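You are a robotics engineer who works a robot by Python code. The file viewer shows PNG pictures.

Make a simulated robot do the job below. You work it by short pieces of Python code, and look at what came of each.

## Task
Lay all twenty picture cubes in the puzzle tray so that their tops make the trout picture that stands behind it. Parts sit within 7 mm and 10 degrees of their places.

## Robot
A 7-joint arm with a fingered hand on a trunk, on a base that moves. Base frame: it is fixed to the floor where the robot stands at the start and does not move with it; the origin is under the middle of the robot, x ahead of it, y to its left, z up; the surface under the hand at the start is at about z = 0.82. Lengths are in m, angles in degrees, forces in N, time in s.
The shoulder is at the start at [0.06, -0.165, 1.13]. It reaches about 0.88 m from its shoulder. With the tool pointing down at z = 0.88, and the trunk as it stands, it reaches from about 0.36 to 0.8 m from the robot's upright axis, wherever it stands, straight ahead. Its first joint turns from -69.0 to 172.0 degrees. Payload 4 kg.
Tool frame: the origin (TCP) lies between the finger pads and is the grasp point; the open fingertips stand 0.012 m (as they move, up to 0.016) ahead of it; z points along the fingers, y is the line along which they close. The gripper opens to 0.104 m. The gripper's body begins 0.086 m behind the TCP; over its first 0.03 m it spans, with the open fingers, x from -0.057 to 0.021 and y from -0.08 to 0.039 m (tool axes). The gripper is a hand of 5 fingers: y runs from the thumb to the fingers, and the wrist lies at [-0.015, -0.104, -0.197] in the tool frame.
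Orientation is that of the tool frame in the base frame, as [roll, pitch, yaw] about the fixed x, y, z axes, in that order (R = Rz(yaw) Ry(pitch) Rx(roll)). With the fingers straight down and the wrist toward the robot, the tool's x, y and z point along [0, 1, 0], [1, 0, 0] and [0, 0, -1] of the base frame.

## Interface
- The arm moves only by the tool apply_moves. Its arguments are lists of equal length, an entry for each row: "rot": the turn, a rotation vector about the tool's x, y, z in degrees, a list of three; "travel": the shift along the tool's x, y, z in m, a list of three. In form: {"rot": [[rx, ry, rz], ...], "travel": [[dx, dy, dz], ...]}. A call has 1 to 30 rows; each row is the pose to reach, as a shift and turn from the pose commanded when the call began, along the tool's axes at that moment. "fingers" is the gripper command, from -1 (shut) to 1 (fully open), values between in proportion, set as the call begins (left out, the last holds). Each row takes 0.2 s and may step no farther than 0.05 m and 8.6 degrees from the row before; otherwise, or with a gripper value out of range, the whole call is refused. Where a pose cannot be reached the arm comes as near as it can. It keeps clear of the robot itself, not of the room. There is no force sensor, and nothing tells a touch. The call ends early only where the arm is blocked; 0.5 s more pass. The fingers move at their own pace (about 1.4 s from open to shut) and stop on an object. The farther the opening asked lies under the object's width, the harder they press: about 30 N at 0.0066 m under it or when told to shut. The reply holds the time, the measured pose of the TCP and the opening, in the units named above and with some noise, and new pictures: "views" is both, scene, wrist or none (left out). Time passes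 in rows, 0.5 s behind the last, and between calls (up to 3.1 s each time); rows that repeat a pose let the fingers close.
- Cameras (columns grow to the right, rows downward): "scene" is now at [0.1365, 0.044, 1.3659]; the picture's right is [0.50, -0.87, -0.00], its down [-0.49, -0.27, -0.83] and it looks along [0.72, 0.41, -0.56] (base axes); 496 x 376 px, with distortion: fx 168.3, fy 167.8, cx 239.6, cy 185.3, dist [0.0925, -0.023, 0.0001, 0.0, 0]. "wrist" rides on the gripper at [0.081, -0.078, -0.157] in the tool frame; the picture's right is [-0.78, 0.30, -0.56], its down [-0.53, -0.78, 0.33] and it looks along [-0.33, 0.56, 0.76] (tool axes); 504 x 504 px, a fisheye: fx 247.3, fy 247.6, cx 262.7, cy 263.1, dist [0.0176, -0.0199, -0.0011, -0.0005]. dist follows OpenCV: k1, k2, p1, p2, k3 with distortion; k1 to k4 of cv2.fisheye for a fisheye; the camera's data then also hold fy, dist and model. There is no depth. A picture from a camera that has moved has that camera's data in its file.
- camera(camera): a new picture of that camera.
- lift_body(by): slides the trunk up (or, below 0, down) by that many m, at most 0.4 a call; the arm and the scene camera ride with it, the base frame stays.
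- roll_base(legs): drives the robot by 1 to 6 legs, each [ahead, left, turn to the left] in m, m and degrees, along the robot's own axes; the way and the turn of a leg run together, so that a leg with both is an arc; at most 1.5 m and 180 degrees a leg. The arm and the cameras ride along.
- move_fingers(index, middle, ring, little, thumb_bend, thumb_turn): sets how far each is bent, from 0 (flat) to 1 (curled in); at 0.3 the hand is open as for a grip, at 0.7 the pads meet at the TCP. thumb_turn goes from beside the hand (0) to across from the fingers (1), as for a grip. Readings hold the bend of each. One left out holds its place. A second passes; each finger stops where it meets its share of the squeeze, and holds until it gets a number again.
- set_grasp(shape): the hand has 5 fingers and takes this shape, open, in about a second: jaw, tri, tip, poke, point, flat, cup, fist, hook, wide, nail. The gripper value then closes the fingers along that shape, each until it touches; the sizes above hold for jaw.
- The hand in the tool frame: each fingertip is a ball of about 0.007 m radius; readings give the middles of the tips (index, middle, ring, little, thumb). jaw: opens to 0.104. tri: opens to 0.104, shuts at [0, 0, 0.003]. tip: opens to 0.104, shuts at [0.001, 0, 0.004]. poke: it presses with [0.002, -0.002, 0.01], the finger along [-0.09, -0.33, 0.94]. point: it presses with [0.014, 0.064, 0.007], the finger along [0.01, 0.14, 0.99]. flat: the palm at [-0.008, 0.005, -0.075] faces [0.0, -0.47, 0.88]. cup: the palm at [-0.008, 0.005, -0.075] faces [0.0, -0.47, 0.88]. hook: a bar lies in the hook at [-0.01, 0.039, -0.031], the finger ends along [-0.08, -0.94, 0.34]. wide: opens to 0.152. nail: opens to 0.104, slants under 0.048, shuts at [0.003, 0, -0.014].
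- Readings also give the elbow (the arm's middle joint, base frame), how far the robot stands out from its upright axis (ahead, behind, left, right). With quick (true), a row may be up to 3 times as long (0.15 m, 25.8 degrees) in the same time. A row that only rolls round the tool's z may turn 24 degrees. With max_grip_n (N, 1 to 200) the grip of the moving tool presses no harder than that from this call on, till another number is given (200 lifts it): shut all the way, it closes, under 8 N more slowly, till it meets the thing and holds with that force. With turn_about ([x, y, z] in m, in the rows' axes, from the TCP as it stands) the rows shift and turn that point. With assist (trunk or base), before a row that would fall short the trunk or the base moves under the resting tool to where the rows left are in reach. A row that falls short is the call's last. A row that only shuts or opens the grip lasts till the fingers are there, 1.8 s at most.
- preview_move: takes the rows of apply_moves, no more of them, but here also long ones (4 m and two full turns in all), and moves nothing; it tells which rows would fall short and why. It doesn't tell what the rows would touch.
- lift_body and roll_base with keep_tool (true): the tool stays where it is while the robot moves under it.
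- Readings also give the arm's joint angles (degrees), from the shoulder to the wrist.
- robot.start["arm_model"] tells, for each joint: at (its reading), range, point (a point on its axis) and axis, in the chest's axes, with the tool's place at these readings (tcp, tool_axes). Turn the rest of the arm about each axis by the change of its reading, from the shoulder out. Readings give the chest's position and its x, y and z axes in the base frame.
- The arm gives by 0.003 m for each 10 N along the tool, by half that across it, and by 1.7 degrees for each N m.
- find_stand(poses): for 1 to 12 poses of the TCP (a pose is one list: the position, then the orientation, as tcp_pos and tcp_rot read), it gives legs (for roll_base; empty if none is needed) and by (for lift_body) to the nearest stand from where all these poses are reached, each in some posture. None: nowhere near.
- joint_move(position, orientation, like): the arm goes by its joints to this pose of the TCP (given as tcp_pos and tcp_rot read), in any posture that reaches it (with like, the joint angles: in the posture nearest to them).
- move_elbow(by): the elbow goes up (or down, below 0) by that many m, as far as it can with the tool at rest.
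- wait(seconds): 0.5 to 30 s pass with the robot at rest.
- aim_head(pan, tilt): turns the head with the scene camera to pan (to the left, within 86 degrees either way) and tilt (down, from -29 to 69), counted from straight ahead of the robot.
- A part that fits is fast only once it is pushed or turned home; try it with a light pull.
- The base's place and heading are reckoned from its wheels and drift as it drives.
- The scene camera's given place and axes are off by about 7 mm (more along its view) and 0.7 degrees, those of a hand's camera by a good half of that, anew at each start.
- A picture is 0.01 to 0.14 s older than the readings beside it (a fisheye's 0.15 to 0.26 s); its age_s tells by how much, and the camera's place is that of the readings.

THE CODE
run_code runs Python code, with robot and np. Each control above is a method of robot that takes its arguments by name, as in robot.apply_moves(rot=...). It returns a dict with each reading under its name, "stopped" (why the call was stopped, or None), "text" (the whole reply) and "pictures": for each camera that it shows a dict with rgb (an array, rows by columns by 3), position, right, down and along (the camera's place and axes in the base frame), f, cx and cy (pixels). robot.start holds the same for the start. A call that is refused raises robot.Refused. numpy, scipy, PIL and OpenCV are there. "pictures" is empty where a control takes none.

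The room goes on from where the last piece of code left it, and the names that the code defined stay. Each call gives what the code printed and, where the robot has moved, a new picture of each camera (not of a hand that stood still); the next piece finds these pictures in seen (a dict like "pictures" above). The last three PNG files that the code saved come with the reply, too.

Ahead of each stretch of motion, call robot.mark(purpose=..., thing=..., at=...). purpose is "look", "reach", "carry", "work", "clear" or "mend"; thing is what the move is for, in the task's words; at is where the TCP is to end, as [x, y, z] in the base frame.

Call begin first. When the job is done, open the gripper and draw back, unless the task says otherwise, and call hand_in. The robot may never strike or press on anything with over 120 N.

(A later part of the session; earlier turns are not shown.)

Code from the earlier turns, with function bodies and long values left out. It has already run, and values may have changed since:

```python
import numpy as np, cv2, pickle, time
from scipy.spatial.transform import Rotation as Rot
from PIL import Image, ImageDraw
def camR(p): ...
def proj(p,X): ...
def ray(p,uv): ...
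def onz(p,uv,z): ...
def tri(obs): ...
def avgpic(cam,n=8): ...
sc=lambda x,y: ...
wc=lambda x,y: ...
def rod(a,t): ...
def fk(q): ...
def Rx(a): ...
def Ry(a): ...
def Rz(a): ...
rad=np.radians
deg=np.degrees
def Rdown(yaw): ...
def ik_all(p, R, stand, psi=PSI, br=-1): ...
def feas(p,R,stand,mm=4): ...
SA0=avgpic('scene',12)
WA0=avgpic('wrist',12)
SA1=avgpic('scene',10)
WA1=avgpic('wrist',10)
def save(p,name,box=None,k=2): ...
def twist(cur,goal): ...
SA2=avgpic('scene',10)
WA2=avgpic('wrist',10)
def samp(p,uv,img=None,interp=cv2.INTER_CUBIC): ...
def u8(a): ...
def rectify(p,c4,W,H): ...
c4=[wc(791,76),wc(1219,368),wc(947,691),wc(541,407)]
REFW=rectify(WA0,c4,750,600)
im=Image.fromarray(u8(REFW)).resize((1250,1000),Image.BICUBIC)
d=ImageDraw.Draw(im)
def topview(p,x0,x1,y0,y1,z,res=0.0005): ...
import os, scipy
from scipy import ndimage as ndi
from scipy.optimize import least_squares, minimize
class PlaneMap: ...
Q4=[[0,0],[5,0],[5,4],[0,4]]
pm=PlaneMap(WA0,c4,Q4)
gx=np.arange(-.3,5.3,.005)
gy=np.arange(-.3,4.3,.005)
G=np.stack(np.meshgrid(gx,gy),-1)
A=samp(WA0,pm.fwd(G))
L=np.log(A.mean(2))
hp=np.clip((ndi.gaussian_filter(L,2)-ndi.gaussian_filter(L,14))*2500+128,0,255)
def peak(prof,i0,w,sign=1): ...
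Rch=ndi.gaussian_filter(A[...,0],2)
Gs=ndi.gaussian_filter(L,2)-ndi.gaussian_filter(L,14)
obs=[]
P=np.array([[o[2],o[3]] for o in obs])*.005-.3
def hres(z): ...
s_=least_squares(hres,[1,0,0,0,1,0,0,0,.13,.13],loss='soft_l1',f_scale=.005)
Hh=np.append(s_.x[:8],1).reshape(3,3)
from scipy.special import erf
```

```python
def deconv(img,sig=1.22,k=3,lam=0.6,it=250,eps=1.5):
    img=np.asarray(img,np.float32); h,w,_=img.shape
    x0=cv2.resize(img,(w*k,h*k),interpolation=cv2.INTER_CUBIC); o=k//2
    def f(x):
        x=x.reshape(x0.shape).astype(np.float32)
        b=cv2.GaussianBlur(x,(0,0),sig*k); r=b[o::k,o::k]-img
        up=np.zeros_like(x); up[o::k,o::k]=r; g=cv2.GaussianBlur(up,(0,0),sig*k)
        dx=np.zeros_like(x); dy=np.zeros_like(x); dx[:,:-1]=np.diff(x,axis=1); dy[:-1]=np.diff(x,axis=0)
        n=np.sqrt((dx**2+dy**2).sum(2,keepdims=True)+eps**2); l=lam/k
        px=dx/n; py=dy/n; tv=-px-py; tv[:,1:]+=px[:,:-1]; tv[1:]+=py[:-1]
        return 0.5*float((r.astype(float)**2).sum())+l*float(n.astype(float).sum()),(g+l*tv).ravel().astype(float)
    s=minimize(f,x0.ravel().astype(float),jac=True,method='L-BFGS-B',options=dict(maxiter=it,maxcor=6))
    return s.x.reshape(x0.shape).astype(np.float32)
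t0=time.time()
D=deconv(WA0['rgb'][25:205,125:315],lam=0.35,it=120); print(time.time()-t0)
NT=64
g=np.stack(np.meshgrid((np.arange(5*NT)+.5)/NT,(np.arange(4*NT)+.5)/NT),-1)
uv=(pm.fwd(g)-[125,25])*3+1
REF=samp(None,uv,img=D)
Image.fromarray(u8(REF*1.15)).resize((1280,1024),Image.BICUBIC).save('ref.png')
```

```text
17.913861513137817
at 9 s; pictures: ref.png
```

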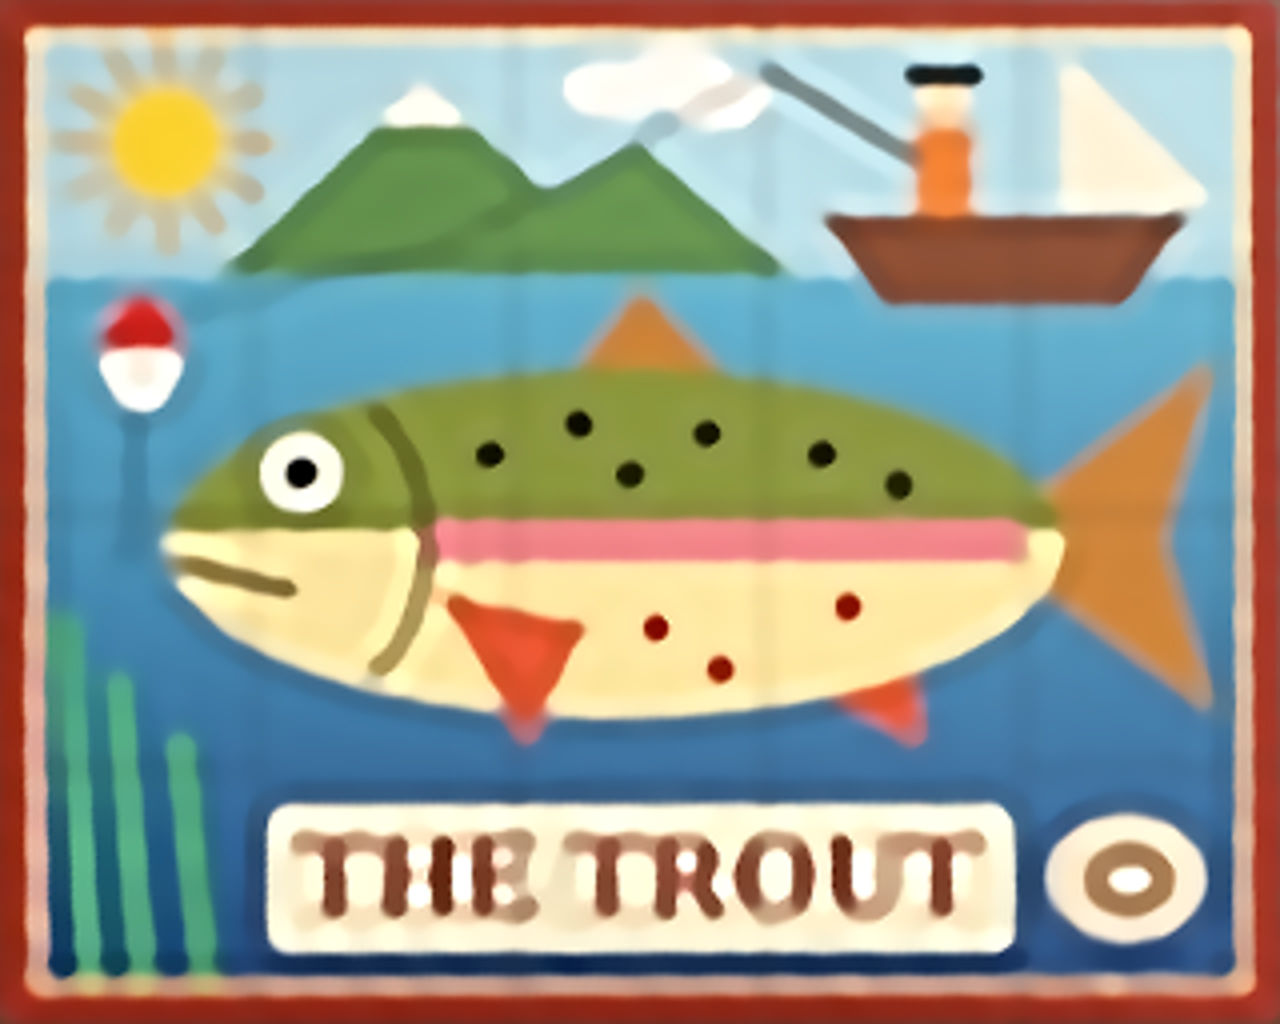

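```python
TIL={(r,c):REF[r*NT:(r+1)*NT,c*NT:(c+1)*NT].copy() for r in range(4) for c in range(5)}
CA=0.036; ZT=0.821
def tv2uv(p,col,row,z=0.848): return proj(p,np.array([0.98-row*.0005,0.76-col*.0005,z]))
init={'A':((2,3),WA2,240,127),'B':(None,WA2,258,287),'C':((2,1),WA2,191,438),'D':((3,0),WA2,141,687),'E':((1,1),WA2,343,692),'F':((3,2),WA2,497,654),'G':(None,WA2,640,609),'H':(None,WA2,741,758),'I':((3,1),WA2,598,879),'J':((0,0),WA2,381,911),'K':(None,WA2,157,965),
'L':((1,3),WA1,971,335),'M':((2,0),WA1,1183,445),'N':((0,2),WA1,993,571),'O':((1,2),WA1,1014,688),'P':(None,WA1,1185,672),'Q':(None,WA1,1061,825),'R':((3,4),WA1,1211,847),'S':((3,3),WA1,904,919),'T':((0,1),WA0,None,None)}
yaw0={'B':-1,'G':3,'H':3,'K':-13,'P':37,'Q':-10}
def tmatch(p,tile,xy,z,yaws=np.arange(0,360,4),rng=0.004,st=0.001,n=14):
    T=cv2.GaussianBlur(TIL[tile],(0,0),3.2); u=np.linspace(.13,.87,n); U,V=np.meshgrid(u,u)
    t=samp(None,np.stack([U,V],-1)*NT-.5,img=T).reshape(-1,3); t=t/t.mean(); t0=(t-t.mean(0)).ravel(); t0/=np.linalg.norm(t0)
    res=.0005; m=int((rng+CA)/res); g=np.arange(-m,m+1)*res
    X,Y=np.meshgrid(g+xy[0],g+xy[1],indexing='ij'); tvw=samp(p,proj(p,np.stack([X,Y,np.full_like(X,z)],-1)))
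    o=np.arange(-rng,rng+1e-9,st); OX,OY=[a.ravel() for a in np.meshgrid(o,o)]; best=(-9,)
    for yw in yaws:
        Lc=np.stack([(U-.5)*CA,(.5-V)*CA],-1).reshape(-1,2)@Rz(rad(yw))[:2,:2].T
        ij=np.stack([(Lc[None,:,1]+OY[:,None])/res+m,(Lc[None,:,0]+OX[:,None])/res+m],-1)
        a=samp(None,ij,img=tvw,interp=cv2.INTER_LINEAR); a=(a-a.mean(1,keepdims=True)).reshape(len(OX),-1); sc_=a@t0/(np.linalg.norm(a,axis=1)+1e-6)
        k=np.argmax(sc_)
        if sc_[k]>best[0]: best=(sc_[k],xy[0]+OX[k],xy[1]+OY[k],yw)
    return best
CU={}
for n,(tile,p,c_,r_) in init.items():
    uv=tv2uv(p,c_,r_) if c_ else np.array(wc(298,912))
    X=onz(p,uv,ZT+CA)
    if tile:
        b=tmatch(p,tile,X[:2],ZT+CA); CU[n]=dict(tile=tile,c=np.array([b[1],b[2],ZT+CA/2]),R=Rz(rad(b[3]))); print(n,tile,np.round(b,4))
    else: CU[n]=dict(tile=None,c=np.array([X[0],X[1],ZT+CA/2]),R=Rz(rad(yaw0[n]))); print(n,X)
# faces: (normal axis, sign)
FACES=[(np.array(nn,float),np.array(uu,float),np.array(vv,float)) for nn,uu,vv in [((0,0,1),(1,0,0),(0,-1,0)),((0,0,-1),(1,0,0),(0,1,0)),((1,0,0),(0,1,0),(0,0,-1)),((-1,0,0),(0,-1,0),(0,0,-1)),((0,1,0),(-1,0,0),(0,0,-1)),((0,-1,0),(1,0,0),(0,0,-1))]]
CORN=np.array([[x,y,z] for x in(-.5,.5) for y in(-.5,.5) for z in(-.5,.5)])
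def hat(u,n): return np.clip(1-np.abs(np.clip(u,0,1)[...,None]*(n-1)-np.arange(n)),0,1)
def hullmask(p,pts,box,dil=0):
    uv=proj(p,pts)-box[:2]; m=np.zeros((box[3]-box[1],box[2]-box[0]),np.uint8)
    if np.abs(uv).max()>3000: return m>0
    cv2.fillConvexPoly(m,cv2.convexHull(np.int32(np.round(uv*16))),1,shift=4)
    if dil: m=cv2.dilate(m,cv2.getStructuringElement(cv2.MORPH_ELLIPSE,(2*dil+1,2*dil+1)))
    return m>0
class Patch:
    def __init__(s,p,c,R,tile,others=(),occ=None,a=None,ns=4,pad=6):
        s.p=p; s.a=a or CA; s.tile=tile; s.ns=ns; s.fish=p['model']=='fisheye'; s.sig=1.2 if s.fish else 0.6
        pts=c+CORN*s.a@R.T; uv=proj(p,pts); H,W=p['rgb'].shape[:2]
        b=np.array([*np.floor(uv.min(0))-pad-3,*np.ceil(uv.max(0))+pad+4]).astype(int); b=np.clip(b,0,[W,H,W,H]); s.b=b
        s.ok=(b[2]-b[0]>12)and(b[3]-b[1]>12)
        if not s.ok: return
        s.k=k=3 if (b[2]-b[0])<50 else 1
        gx=(np.arange((b[2]-b[0])*k)+.5)/k-.5+b[0]; gy=(np.arange((b[3]-b[1])*k)+.5)/k-.5+b[1]
        G=np.stack(np.meshgrid(gx,gy),-1); s.rays=ray(p,G).astype(np.float32)
        s.I=np.asarray(p['rgb'][b[1]:b[3],b[0]:b[2]],np.float32)
        m=hullmask(p,pts,b,pad if s.fish else 3); own=hullmask(p,pts,b,0); full=own.sum()
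        if s.fish:
            g=G[k//2::k,k//2::k]; m&=np.hypot(g[...,0]-p['cx'],g[...,1]-p['cy'])<262
        m[:2]=0;m[-2:]=0;m[:,:2]=0;m[:,-2:]=0
        d0=np.linalg.norm(c-p['position'])
        for (c2,R2) in others:
            if np.linalg.norm(c2-c)>0.12: continue
            h=hullmask(p,c2+CORN*s.a@R2.T,b,2 if s.fish else 1)
            if np.linalg.norm(c2-p['position'])<d0: m&=~h
            else: m&=~(h&~hullmask(p,pts,b,0))
        if occ is not None: m&=~occ[b[1]:b[3],b[0]:b[2]]
        s.m=m; s.vis=(m&own).sum()/max(full,1); s.ok=s.vis>0.25
        ng=max(3,int((b[2]-b[0])/11)); ng=min(ng,6)
        s.BG=(hat((G[...,0]-b[0])/(b[2]-b[0]),ng)[...,:,None]*hat((G[...,1]-b[1])/(b[3]-b[1]),ng)[...,None,:]).reshape(G.shape[:2]+(-1,)).astype(np.float32)
        s.size=np.sqrt(full)
        if tile: s.T=cv2.GaussianBlur(TIL[tile],(0,0),max(.3,0.35*NT/(s.size*0.75*k)))
        s.faces=[i for i,f in enumerate(FACES) if (p['position']-(c+R@f[0]*s.a/2))@(R@f[0])>0.02*d0]
    def geo(s,c,R):
        o=(s.p['position']-c)@R/s.a; d=s.rays@R.astype(np.float32); out=[]
        for i in s.faces:
            n,u,v=FACES[i]; dn=np.minimum(d@n.astype(np.float32),-1e-3); t=np.float32(0.5-o@n)/dn
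            U=np.float32(o@u)+t*(d@u.astype(np.float32))+.5; V=np.float32(o@v)+t*(d@v.astype(np.float32))+.5
            al=1
            for Z in(U,V):
                gy,gx=np.gradient(Z); g=np.hypot(gx,gy)+1e-9
                al=al*np.clip(np.clip(Z/g+.5,0,1)+np.clip((1-Z)/g+.5,0,1)-1,0,1)
            out.append((i,U,V,al*(dn<-2e-3)))
        return out
    def down(s,X):
        k=s.k; sg=np.sqrt((s.sig*k)**2-1/12)
        X=cv2.GaussianBlur(np.ascontiguousarray(X,np.float32),(0,0),sg); return X[k//2::k,k//2::k][s.m]
    def basis(s,c,R):
        B=[];tot=0;tex=None
        for i,U,V,al in s.geo(c,R):
            tot=tot+al
            if i==0 and s.tile:
                t=samp(None,np.stack([U,V],-1).clip(0,1)*(NT-1e-3)-.5,img=None if False else cv2.copyMakeBorder(s.T,0,0,0,0,cv2.BORDER_REPLICATE),interp=cv2.INTER_LINEAR) if False else cv2.remap(s.T,(U*NT-.5).astype(np.float32),(V*NT-.5).astype(np.float32),cv2.INTER_LINEAR,borderMode=cv2.BORDER_REPLICATE)
                w=np.stack([al,al*(U-.5),al*(V-.5)],-1); tex=(t[...,:,None]*w[...,None,:]/100); B.append(al[...,None])
            else: B.append((hat(U,s.ns)[...,:,None]*hat(V,s.ns)[...,None,:]).reshape(U.shape+(-1,))*al[...,None])
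        B.append(s.BG*(1-np.clip(tot,0,1))[...,None])
        return np.concatenate(B,-1),tex
    def render(s,c,R,co):
        B,tex=s.basis(c,R); n=B.shape[-1]; M=B@co[:n]
        if tex is not None: M=M+np.einsum('hwck,kc->hwc',tex,co[n:])
        return s.down(M)
    def lin(s,c,R,w=None):
        B,tex=s.basis(c,R); Bd=s.down(B).astype(float); I=s.I[s.m].astype(float)
        Td=None if tex is None else s.down(tex.reshape(tex.shape[:2]+(9,))).reshape(-1,3,3)
        As=[Bd if Td is None else np.c_[Bd,Td[:,ch]] for ch in range(3)]
        if w is None: w=np.ones(len(I))
        for it in range(3):
            co=[];Ni=[]
            for ch in range(3):
                Aw=As[ch]*w[:,None]; N=np.linalg.inv(Aw.T@As[ch]+1e-4*np.eye(Aw.shape[1])); Ni.append(N); co.append(N@(Aw.T@I[:,ch]))
            co=np.array(co).T; r=np.stack([As[ch]@co[:,ch] for ch in range(3)],1)-I
            e=np.sqrt((r**2).mean(1))
            if it<2: w=1/(1+(e/14)**2)
        M0=s.render(c,R,co); J=[]
        for j in range(6):
            d=np.zeros(3); d[j%3]=1
            if j<3: h=1e-4; M=s.render(c+d*h,R,co)
            else: h=4e-3; M=s.render(c,Rot.from_rotvec(d*h).as_matrix()@R,co)
            J.append((M-M0)/h)
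        J=np.stack(J,-1); H=np.zeros((6,6)); g=np.zeros(6)
        for ch in range(3):
            Jc=J[:,ch]; Jp=Jc-As[ch]@(Ni[ch]@((As[ch]*w[:,None]).T@Jc)); H+=Jp.T@(Jp*w[:,None]); g+=Jp.T@(w*r[:,ch])
        s.r=r; s.co=co; s.rms=np.sqrt((w*e**2).sum()/w.sum()); s.cost=np.log1p((e/14)**2).mean()
        sc2=max(s.rms,4)**2*(25 if s.fish else 8)
        return H/sc2,g/sc2,w
def fitcube(p,c,R,tile,others=(),occ=None,sig=(.004,.004,1e-5,1e-4,1e-4,.2),iters=6,prior=None,a=None,ns=4):
    c0,R0=(c.copy(),R.copy()) if prior is None else prior
    Pm=np.diag(1/np.array(sig,float)**2) if np.ndim(sig)==1 else sig
    w=None;pt=None
    for it in range(iters):
        if it in(0,2):
            pt=Patch(p,c,R,tile,others,occ,a,ns); w=None
            if not pt.ok: return None
        H,g,w=pt.lin(c,R,w); e=np.r_[c-c0,Rot.from_matrix(R@R0.T).as_rotvec()]
        d=-np.linalg.solve(H+Pm,g+Pm@e); lin=(c.copy(),R.copy(),H,g)
        d*=1.25 if it<iters-1 else 1
        c=c+d[:3]; R=Rot.from_rotvec(d[3:]).as_matrix()@R
        if it>=2 and np.abs(d[:3]).max()<3e-5 and np.abs(d[3:]).max()<1.5e-3: break
    return dict(c=c,R=R,lin=lin,rms=pt.rms,cost=pt.cost,vis=pt.vis,pt=pt,sd=np.sqrt(np.diag(np.linalg.inv(H+Pm))))
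def yawof(R): return deg(np.arctan2(R[1,0],R[0,0]))
EDG=[(i,j) for i in range(8) for j in range(i) if np.abs(CORN[i]-CORN[j]).sum()==1]
def drawcube(d,p,c,R,tf,col='white',a=None):
    a=a or CA; o=(p['position']-c)@R/a
    for i,j in EDG:
        mid=(CORN[i]+CORN[j])/2
        if any(abs(mid[k])>.4 and o[k]*np.sign(mid[k])>.5 for k in range(3)):
            d.line([tuple(x) for x in tf(proj(p,c+np.linspace(CORN[i],CORN[j],4)*a@R.T))],fill=col)
def crop(p,cubes,cen=None,half=None,out=300,gain=1.3,lines=True):
    cen=cubes[0][0] if cen is None else cen
    uv=proj(p,cen); half=half or p['f']*CA/np.linalg.norm(cen-p['position'])*1.25
    k=out/2/half; g=np.stack(np.meshgrid(np.arange(out),np.arange(out)),-1)/k+uv-half
    im=Image.fromarray(u8(samp(p,g)*gain)); d=ImageDraw.Draw(im)
    if lines:
        for c,R in cubes: drawcube(d,p,c,R,lambda x:(x-uv+half)*k)
    return im
def sheet(ims,name,nc=5,labels=None):
    w,h=ims[0].size; S=Image.new('RGB',(w*min(nc,len(ims)),h*((len(ims)+nc-1)//nc))); d=ImageDraw.Draw(S)
    for i,im in enumerate(ims):
        S.paste(im,(i%nc*w,i//nc*h))
        if labels: d.text((i%nc*w+4,i//nc*h+4),str(labels[i]),fill='yellow',font_size=16)
    S.save(name)
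t0=time.time(); ims=[]
for n,(tile,p,_,_) in init.items():
    f=fitcube(p,CU[n]['c'],CU[n]['R'],tile,[(v['c'],v['R']) for m_,v in CU.items() if m_!=n])
    CU[n].update(c=f['c'],R=f['R']); print(n,f['c'],round(yawof(f['R']),1),round(f['rms'],1),f['sd'][[0,1,5]]*[1e3,1e3,57])
    ims.append(crop(p,[(f['c'],f['R'])]))
sheet(ims,'a.png',labels=list(init)); print(time.time()-t0)
```

```text
A (2, 3) [  0.9796   0.9086   0.64   312.    ]
B [0.8314 0.6312 0.857 ]
C (2, 1) [  0.9913   0.7576   0.664  240.    ]
D (3, 0) [  0.9662   0.6359   0.6894 252.    ]
E (1, 1) [  0.9882   0.6344   0.5897 268.    ]
F (3, 2) [  0.9611   0.653    0.5154 116.    ]
G [0.674  0.4445 0.857 ]
H [0.6012 0.3951 0.857 ]
I (3, 1) [  0.9627   0.543    0.465  148.    ]
J (0, 0) [ 0.9693  0.5254  0.5711 68.    ]
K [0.5    0.6806 0.857 ]
L (1, 3) [ 0.9839  0.8049  0.2754 64.    ]
M (2, 0) [ 0.9801  0.7531  0.1717 72.    ]
N (0, 2) [ 0.9945  0.6905  0.2626 16.    ]
O (1, 2) [ 0.9938  0.6334  0.2534 92.    ]
P [0.6412 0.1698 0.857 ]
Q [0.5664 0.2304 0.857 ]
R (3, 4) [  0.9626   0.5546   0.1611 156.    ]
S (3, 3) [  0.9746   0.5194   0.3081 220.    ]
T (0, 1) [  0.9959   0.5631   0.0647 300.    ]
A [0.9087 0.6396 0.839 ] -46.9 2.5 [0.2271 0.1714 0.6536]
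B [0.8317 0.63   0.839 ] -0.5 4.0 [0.2176 0.1302 0.5538]
C [0.7582 0.6645 0.839 ] -121.7 2.8 [0.1188 0.0973 0.3907]
D [0.6356 0.689  0.839 ] -108.0 3.2 [0.1101 0.1013 0.4416]
E [0.6346 0.589  0.839 ] -91.9 2.2 [0.0679 0.1068 0.2478]
F [0.6532 0.5144 0.839 ] 113.9 3.4 [0.0947 0.1107 0.4061]
G [0.6744 0.4445 0.839 ] 2.7 2.6 [0.2267 0.3246 0.9672]
H [0.6015 0.3953 0.839 ] 4.7 3.7 [0.1324 0.1605 0.5942]
I [0.5426 0.4654 0.839 ] 148.2 3.2 [0.102  0.1084 0.4777]
J [0.5257 0.5707 0.839 ] 70.0 1.9 [0.1401 0.1087 0.4945]
K [0.5005 0.6807 0.839 ] -16.5 2.1 [0.1685 0.1094 0.4305]
L [0.8052 0.2753 0.839 ] 62.4 2.0 [0.2593 0.1838 0.6422]
M [0.7521 0.1715 0.839 ] 72.0 2.8 [0.2049 0.1177 0.6039]
N [0.6904 0.2627 0.839 ] 14.6 2.5 [0.1073 0.1108 0.3983]
O [0.6336 0.2535 0.839 ] 91.2 3.0 [0.1117 0.0951 0.4386]
P [0.6434 0.1699 0.839 ] 37.3 4.4 [0.1441 0.1445 0.4845]
Q [0.5681 0.2305 0.839 ] -12.0 4.5 [0.0922 0.0884 0.3873]
R [0.5547 0.1606 0.839 ] 155.3 2.5 [0.1058 0.0933 0.5939]
S [0.52   0.3085 0.839 ] -140.3 4.3 [0.0632 0.0629 0.2802]
T [0.5629 0.0655 0.839 ] -58.2 2.9 [0.0894 0.0864 0.3078]
8.360194683074951
at 9 s; pictures: a.png
```

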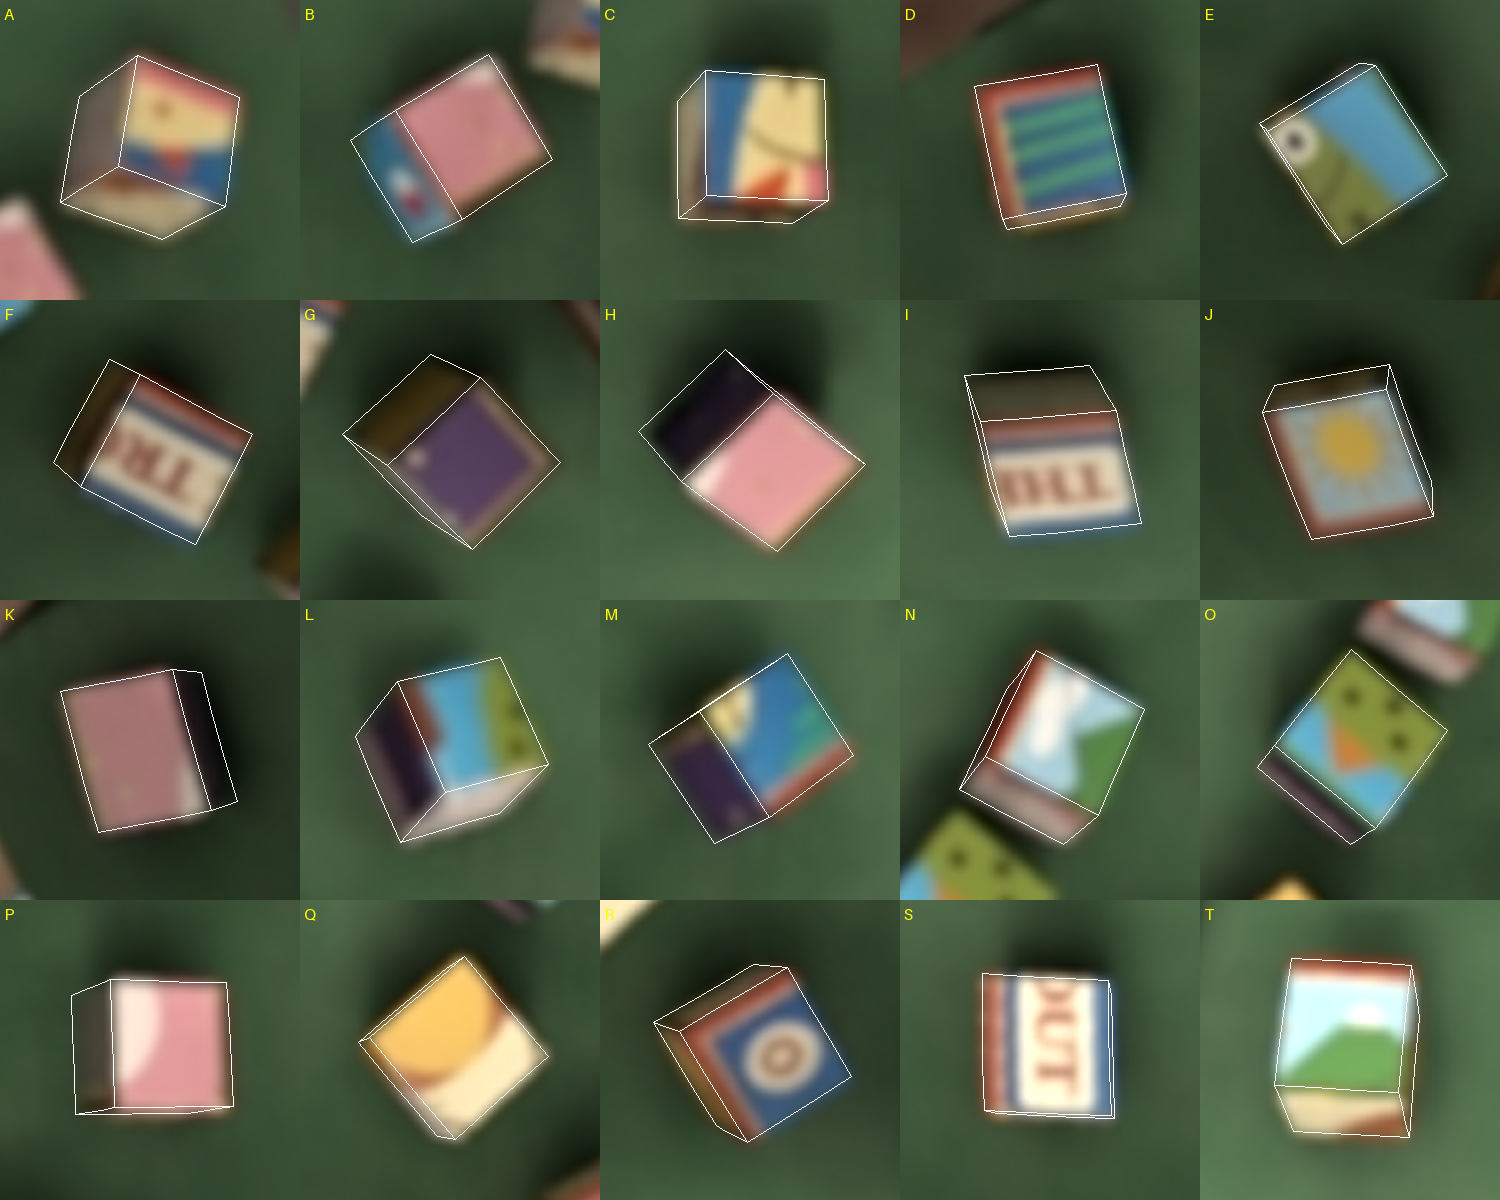

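```python
ps=[robot.camera(camera='wrist') for i in range(6)]
print(ps[0].keys()); print(np.array([np.r_[q['pictures']['wrist']['position'],q['pictures']['wrist']['along']] for q in ps]))
a_=np.array([q['pictures']['wrist']['rgb'] for q in ps],float); print('noise',a_[:,300:480,50:200].std(0).mean())
def measure_all(p,names,occ=None,iters=4,sig=(.006,.006,1e-5,1e-4,1e-4,.1),ctx=None):
    out={}; ctx=ctx or CU
    for n in names:
        v=ctx[n]; dirv=v['c']-p['position']
        if dirv@p['along']/np.linalg.norm(dirv)<0.56: continue
        f=fitcube(p,v['c'],v['R'],v['tile'],[(u['c'],u['R']) for m_,u in ctx.items() if m_!=n],occ=occ,iters=iters,sig=sig)
        if f is not None: out[n]=f
    return out
t0=time.time()
M0=measure_all(WA0,'LMNOPQRT',iters=7); M1=measure_all(WA1,'ABCDEFGHILMNOPQRS',iters=7); M2=measure_all(WA2,'ABCDEFGHIJKLMN',iters=7)
for M in (M0,M1,M2):
    for n,f in M.items(): print(n,(f['c']-CU[n]['c'])[:2]*1e3,round(yawof(f['R'])-yawof(CU[n]['R']),1),round(f['rms'],1))
    print()
print(time.time()-t0)
```

```text
dict_keys(['stopped', 'text', 'taken', 'pictures'])
[[ 0.6087  0.6409  1.2504  0.646  -0.0109 -0.7632]
 [ 0.6087  0.6409  1.2504  0.646  -0.0109 -0.7632]
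 [ 0.6087  0.6409  1.2504  0.646  -0.0109 -0.7632]
 [ 0.6087  0.6409  1.2504  0.646  -0.0109 -0.7632]
 [ 0.6087  0.6409  1.2504  0.646  -0.0109 -0.7632]
 [ 0.6087  0.6409  1.2504  0.646  -0.0109 -0.7632]]
noise 3.4646038152230823
L [-1.8914 -4.0909] -1.2 3.2
M [-2.218 -4.84 ] 0.9 2.6
N [-2.559  -3.3849] -0.3 3.4
P [-2.9994 -4.4701] -2.6 3.7
R [-3.484  -2.9409] -1.5 4.6
T [0.0084 0.0003] -0.0 2.9

A [1.4436 2.2964] 0.4 3.5
B [1.7071 1.7824] 1.4 2.3
C [2.1931 3.1677] -0.8 5.4
E [2.7377 3.5411] 1.9 3.3
F [2.259  2.9861] 0.3 3.1
G [2.3354 3.2493] -1.6 2.8
H [3.2809 2.1829] 0.3 3.7
I [2.6509 2.9871] -0.6 3.5
L [ 0.0038 -0.0055] 0.0 2.0
M [-0.0205 -0.0014] 0.0 2.8
N [-0.0104 -0.0132] -0.0 2.5
O [0.0047 0.0103] 0.1 3.0
P [ 0.1012 -0.1151] 0.3 4.3
Q [ 0.0374 -0.0071] 0.2 4.6
R [-0.0095  0.0053] -0.2 2.5
S [0.0176 0.0135] 0.1 4.3

A [0.0036 0.0039] 0.0 2.5
B [-0.001  -0.0165] 0.0 4.0
C [-0.0011  0.0018] -0.0 2.8
D [0.0009 0.0004] 0.0 3.2
E [-0.0337  0.0012] 0.1 2.1
F [-0.      0.0143] 0.0 3.4
G [-0.0544  0.1112] -0.1 2.6
H [-0.0133 -0.1066] -0.2 3.7
I [0.008  0.0051] 0.1 3.2
J [ 0.0008 -0.0063] 0.0 1.9
K [-0.078   0.0263] -0.1 2.1
L [-2.1113 -3.0168] 1.2 3.1
M [-2.2446 -2.4691] 1.5 4.1
N [-3.1482 -2.5491] 0.1 4.4

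19.820112943649292
at 9 s; pictures: none, as the robot has not moved
```

```python
MEAS=[]  # records
def addmeas(p,M,stand,key=lambda n:n):
    for n,f in M.items():
        c,R,H,g=f['lin']; L=np.linalg.cholesky(H+np.diag([1,1,1,1e-3,1e-3,1e-3]))
        MEAS.append(dict(cam='w' if p['model']=='fisheye' else 's',t=np.array(p.get('pos0',p['position'])),Rn=p.get('R0',camR(p)),tu=np.array(p['position']),Ru=camR(p),stand=stand,n=key(n),c=c,R=R,L=L,r0=np.linalg.solve(L,g),a=f['pt'].a,pid=id(p),cf=f['c'],yw=yawof(f['R'])))
addmeas(WA0,M0,0); addmeas(WA1,M1,1); addmeas(WA2,M2,2)
CAL=dict(tau=np.zeros(3),om=np.zeros(3),a=CA,zt=ZT,tilt=np.zeros(2),base=np.zeros((2,3)))
from scipy.sparse import lil_matrix
def truecam(t,Rn,stand,cal):
    t2=t+Rn@cal['tau']; R2=Rn@Rot.from_rotvec(cal['om']).as_matrix()
    if stand<2:
        b=cal['base'][stand]; Q=Rz(b[2]); o=np.array([.1,.25,0]); t2=Q@(t2-o)+o+[b[0],b[1],0]; R2=Q@R2
    return t2,R2
def runBA(meas,jit=(0.0004,0.0012),verbose=True,zoff={}):
    names=sorted({m['n'] for m in meas}); pids=sorted({m['pid'] for m in meas}); ni={n:i for i,n in enumerate(names)}; pi={n:i for i,n in enumerate(pids)}
    x0=np.r_[CAL['tau'],CAL['om'],CAL['a'],CAL['zt'],CAL['tilt'],CAL['base'].ravel(),0.004]; NG=len(x0)
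    ini={m['n']:[*m['cf'][:2],rad(m['yw'])] for m in meas}
    x0=np.r_[x0,np.array([ini[n] for n in names]).ravel(),np.zeros(6*len(pids))]
    I=np.array([ni[m['n']] for m in meas]); Pj=np.array([pi[m['pid']] for m in meas]); St=np.array([m['stand'] for m in meas]); A=lambda k:np.array([m[k] for m in meas])
    t,Rn,tu,Ru,c,R,L,r0,aa=[A(k) for k in['t','Rn','tu','Ru','c','R','L','r0','a']]
    intray=np.array([n.endswith('t') or '@' in n for n in names])
    def un(x): return dict(tau=x[:3],om=x[3:6],a=x[6],zt=x[7],tilt=x[8:10],base=x[10:16].reshape(2,3),floor=x[16]),x[NG:NG+3*len(names)].reshape(-1,3),x[NG+3*len(names):].reshape(-1,6)
    def res(x):
        cal,cu,jt=un(x)
        t2=t+Rn@cal['tau']+jt[Pj,:3]; R2=Rot.from_rotvec(jt[Pj,3:]).as_matrix()@Rn@Rot.from_rotvec(cal['om']).as_matrix()
        b=np.r_[cal['base'],np.zeros((1,3))][St]; Q=Rot.from_rotvec(b[:,2:]*[0,0,1]).as_matrix(); o=np.array([.1,.25,0])
        t2=np.einsum('nij,nj->ni',Q,t2-o)+o+b*[1,1,0]; R2=Q@R2
        cs=np.c_[cu[:,:2],cal['zt']+cal['a']/2+(cu[:,:2]-[.7,.45])@cal['tilt']+intray*cal['floor']][I]
        Rs=(Rot.from_rotvec([cal['tilt'][1],-cal['tilt'][0],0]).as_matrix()@Rot.from_rotvec(cu[:,2:]*[0,0,1]).as_matrix())[I]
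        K=Ru@R2.transpose(0,2,1); ce=tu+np.einsum('nij,nj->ni',K,cs-t2)*(aa/cal['a'])[:,None]
        d=np.c_[ce-c,Rot.from_matrix(K@Rs@R.transpose(0,2,1)).as_rotvec()]
        r=np.einsum('nji,nj->ni',L,d)+r0
        nr=np.linalg.norm(r,axis=1,keepdims=True); r=r/np.sqrt(np.sqrt(1+(nr/4)**2))
        return np.r_[r.ravel(),cal['tau']/.003,cal['om']/.006,cal['tilt']/.003,(cal['base']/[.004,.004,.006]).ravel(),(cal['floor']-.004)/.005,(jt/np.repeat(jit,3)).ravel()]
    s=least_squares(res,x0,x_scale=1e-3,method='lm',max_nfev=30*len(x0)); cal,cu,jt=un(s.x)
    sd=np.sqrt(np.diag(np.linalg.inv(s.jac.T@s.jac)))
    if verbose:
        print('cost',2*s.cost,len(s.fun)); print('tau mm',cal['tau']*1e3,sd[:3]*1e3,'om deg',deg(cal['om']),deg(sd[3:6]))
        print('a',cal['a'],sd[6],'zt',cal['zt'],sd[7],'tilt',cal['tilt'],'floor',cal['floor'],'base',cal['base'].ravel(),'jit rms',jt.std(0)*1e3)
    return cal,{n:cu[i] for n,i in ni.items()},{p_:jt[i] for p_,i in pi.items()}
cal,cu,jt=runBA(MEAS)
ims=[]
for p in (WA1,WA2,SA2,SA1):
    im=topview(p,0.715,0.935,0.33,0.58,0.83,res=0.00035); ims.append(Image.fromarray(u8(im*2.3)))
sheet(ims,'a.png',nc=2)
```

```text
cost 314.7362601300488 249
tau mm [0.2187 0.3184 0.0212] [2.9646 2.9175 2.9982] om deg [ 0.1802  0.2127 -0.0623] [0.1642 0.151  0.1821]
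a 0.03622224071171736 0.0002111587774383421 zt 0.821179998080324 0.0038969142334259192 tilt [0.001  0.0015] floor 0.004 base [ 0.001   0.0006  0.003  -0.0034 -0.0007 -0.0025] jit rms [0.025  0.0052 0.0323 0.566  1.0131 0.0687]
at 9 s; pictures: a.png
```

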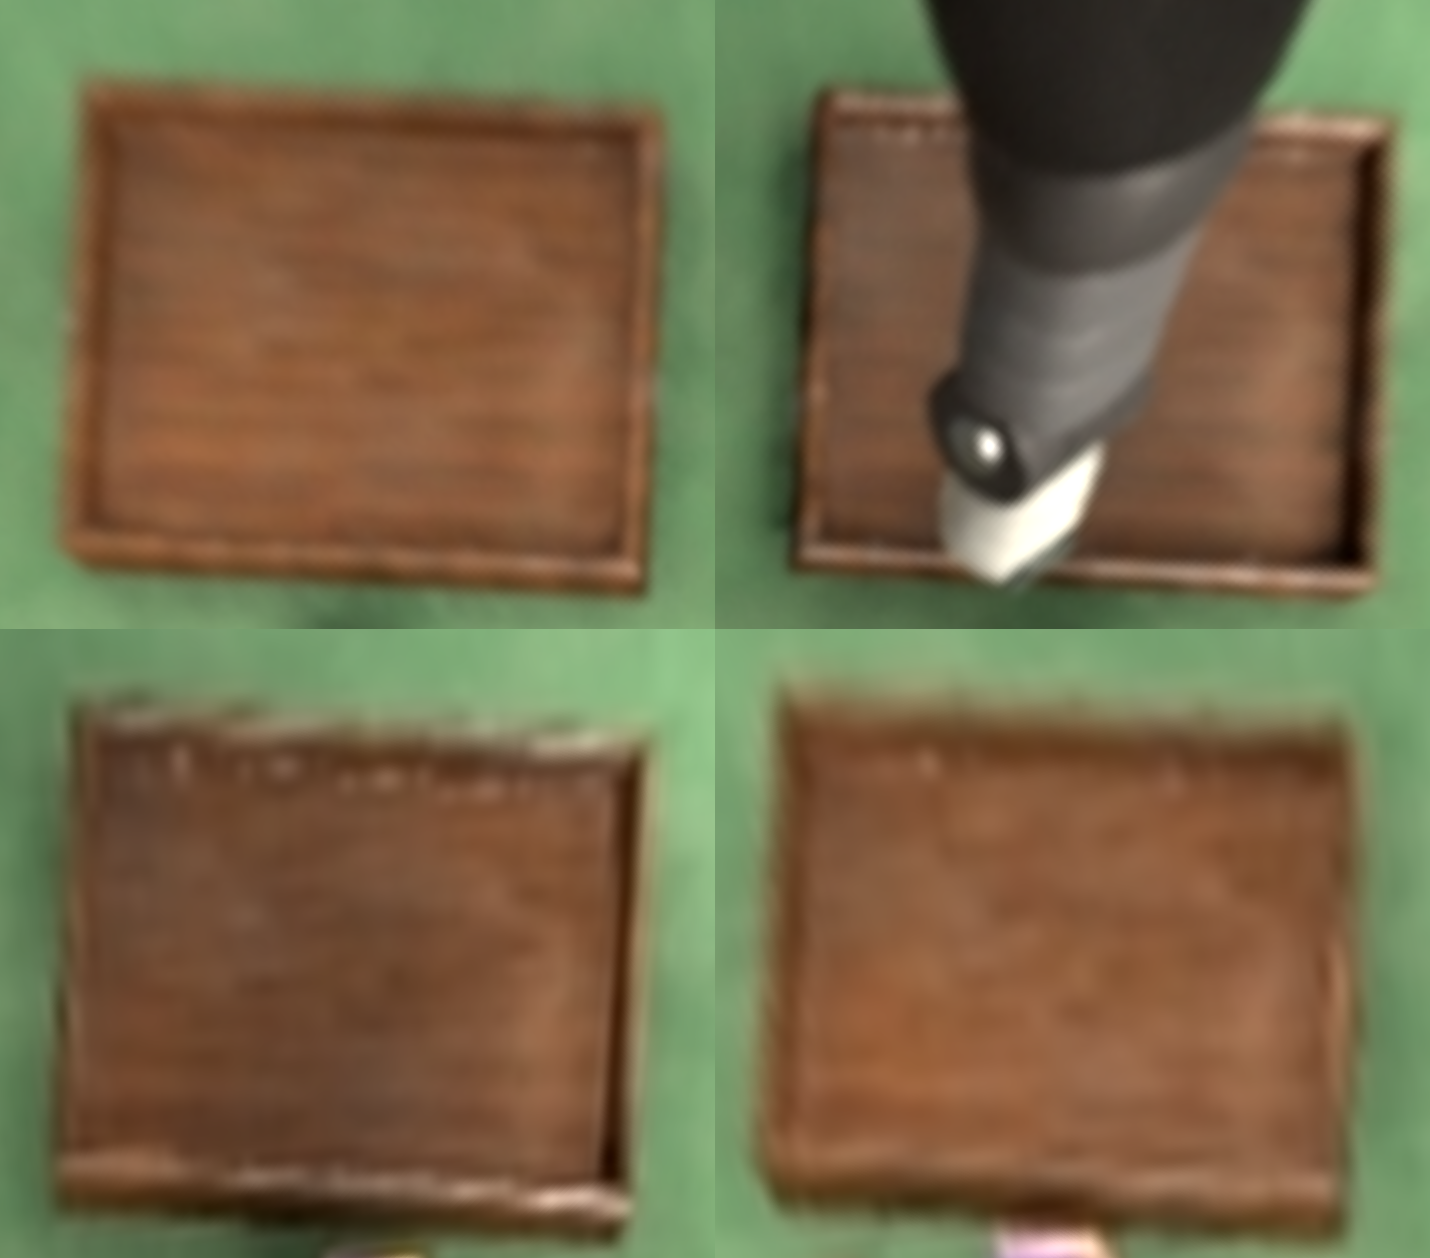

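```python
CAL.update(cal)
def corrected(p,stand=2,cal=None):
    cal=cal or CAL; q=dict(p)
    if 'pos0' not in q: q['pos0']=np.array(p['position']); q['R0']=camR(p)
    c2=cal if p['model']=='fisheye' else dict(cal,tau=cal.get('stau',np.zeros(3)),om=cal.get('som',np.zeros(3)))
    t,R=truecam(q['pos0'],q['R0'],stand,c2); q['position']=t; q['right'],q['down'],q['along']=R.T
    return q
for n in CU:
    CU[n]['c']=np.array([*cu[n][:2],CAL['zt']+CA/2]); CU[n]['R']=Rz(cu[n][2])
ZT=CAL['zt']
VIEWS={'W0':corrected(WA0,0),'W1':corrected(WA1,1),'W2':corrected(WA2,2),'S0':corrected(SA0,0),'S1':corrected(SA1,1),'S2':corrected(SA2,2)}
ims=[];lab=[]
for n in 'BKHPGQ':
    for k,p in VIEWS.items():
        ims.append(crop(p,[(CU[n]['c'],CU[n]['R'])],out=220,lines=False,gain=1.5)); 
        o=(p['position']-CU[n]['c'])@CU[n]['R']; lab.append('%s %s az%d'%(n,k,deg(np.arctan2(o[1],o[0]))))
sheet(ims,'a.png',nc=6,labels=lab)
```

```text
at 9 s; pictures: a.png
```

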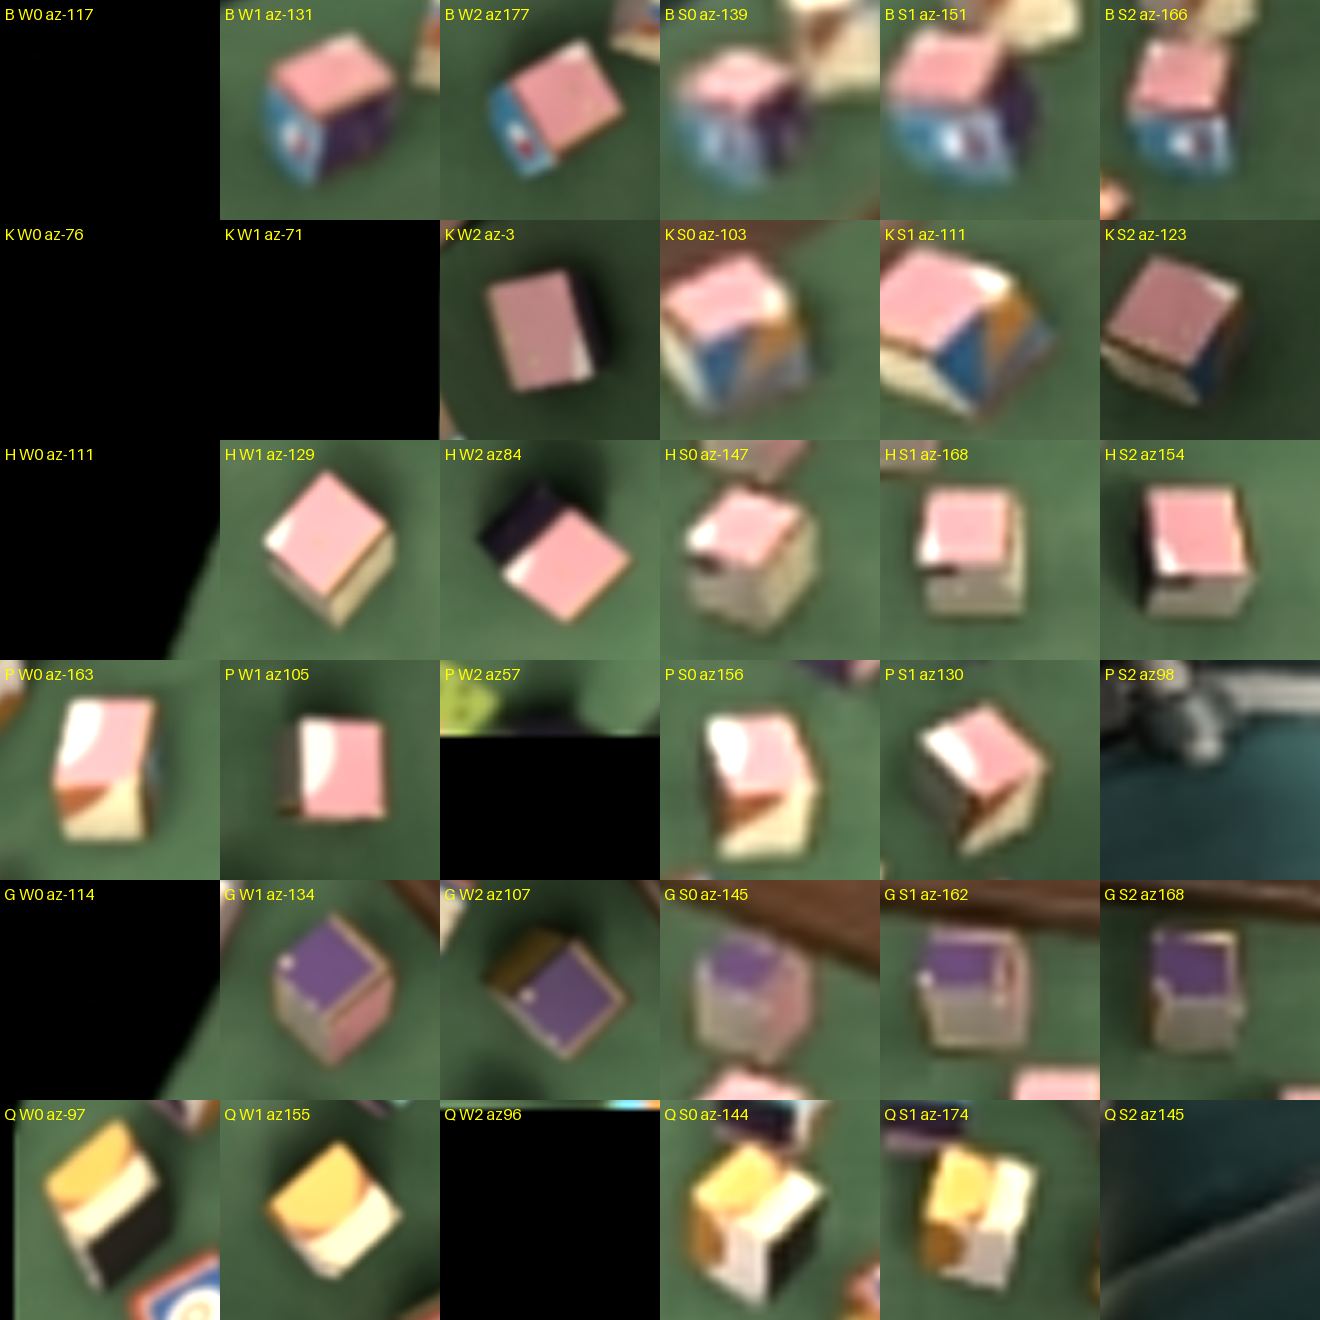

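```python
robot.mark(purpose='reach',thing='picture cubes',at=[0.716,0.609,1.093])
r=robot.set_grasp(shape='tri'); print(r['text'])
p=avgpic('scene',6); save(p,'s.png',box=(130,0,300,160),k=6)
p=avgpic('wrist',6); p['rgb']=p['rgb']*1.8; save(p,'w.png',box=(200,180,504,504),k=4)
```

```text
t: 10.1
tcp_pos: [0.7161, 0.6085, 1.0927]
tcp_rot: [-179.9, -0.2, 119.8]
gripper_width: 0.1019
shape: tri
bend: [0.31, 0.3, 0.93, 0.92, 0.3, 0.97]
fingertips: [[0.0081, 0.0576, 0.0031], [-0.0093, 0.0582, 0.0042], [-0.0247, -0.0071, -0.0518], [-0.0361, -0.0092, -0.0545], [0.0001, -0.0596, 0.0019]]
joint angles: [71.1, 37.0, -32.7, 111.5, 53.1, -115.5, 43.5]
elbow: [0.6407, 0.3264, 1.055]
trunk travel left (down, up): [-0.625, 0.285]
robot x, y, heading: [0.1726, 0.4782, 30.0]
stands out: [0.615, 0.24, 0.24, 0.443]
chest position: [0.1747, 0.4762, 1.13]
chest axes: [[0.8665, 0.4992, -0.0026], [-0.4992, 0.8665, 0.0026], [0.0036, -0.0009, 1.0]]
head pan, tilt: [-25.0, 52.0]
at 10 s; pictures: scene, wrist, s.png, w.png
```

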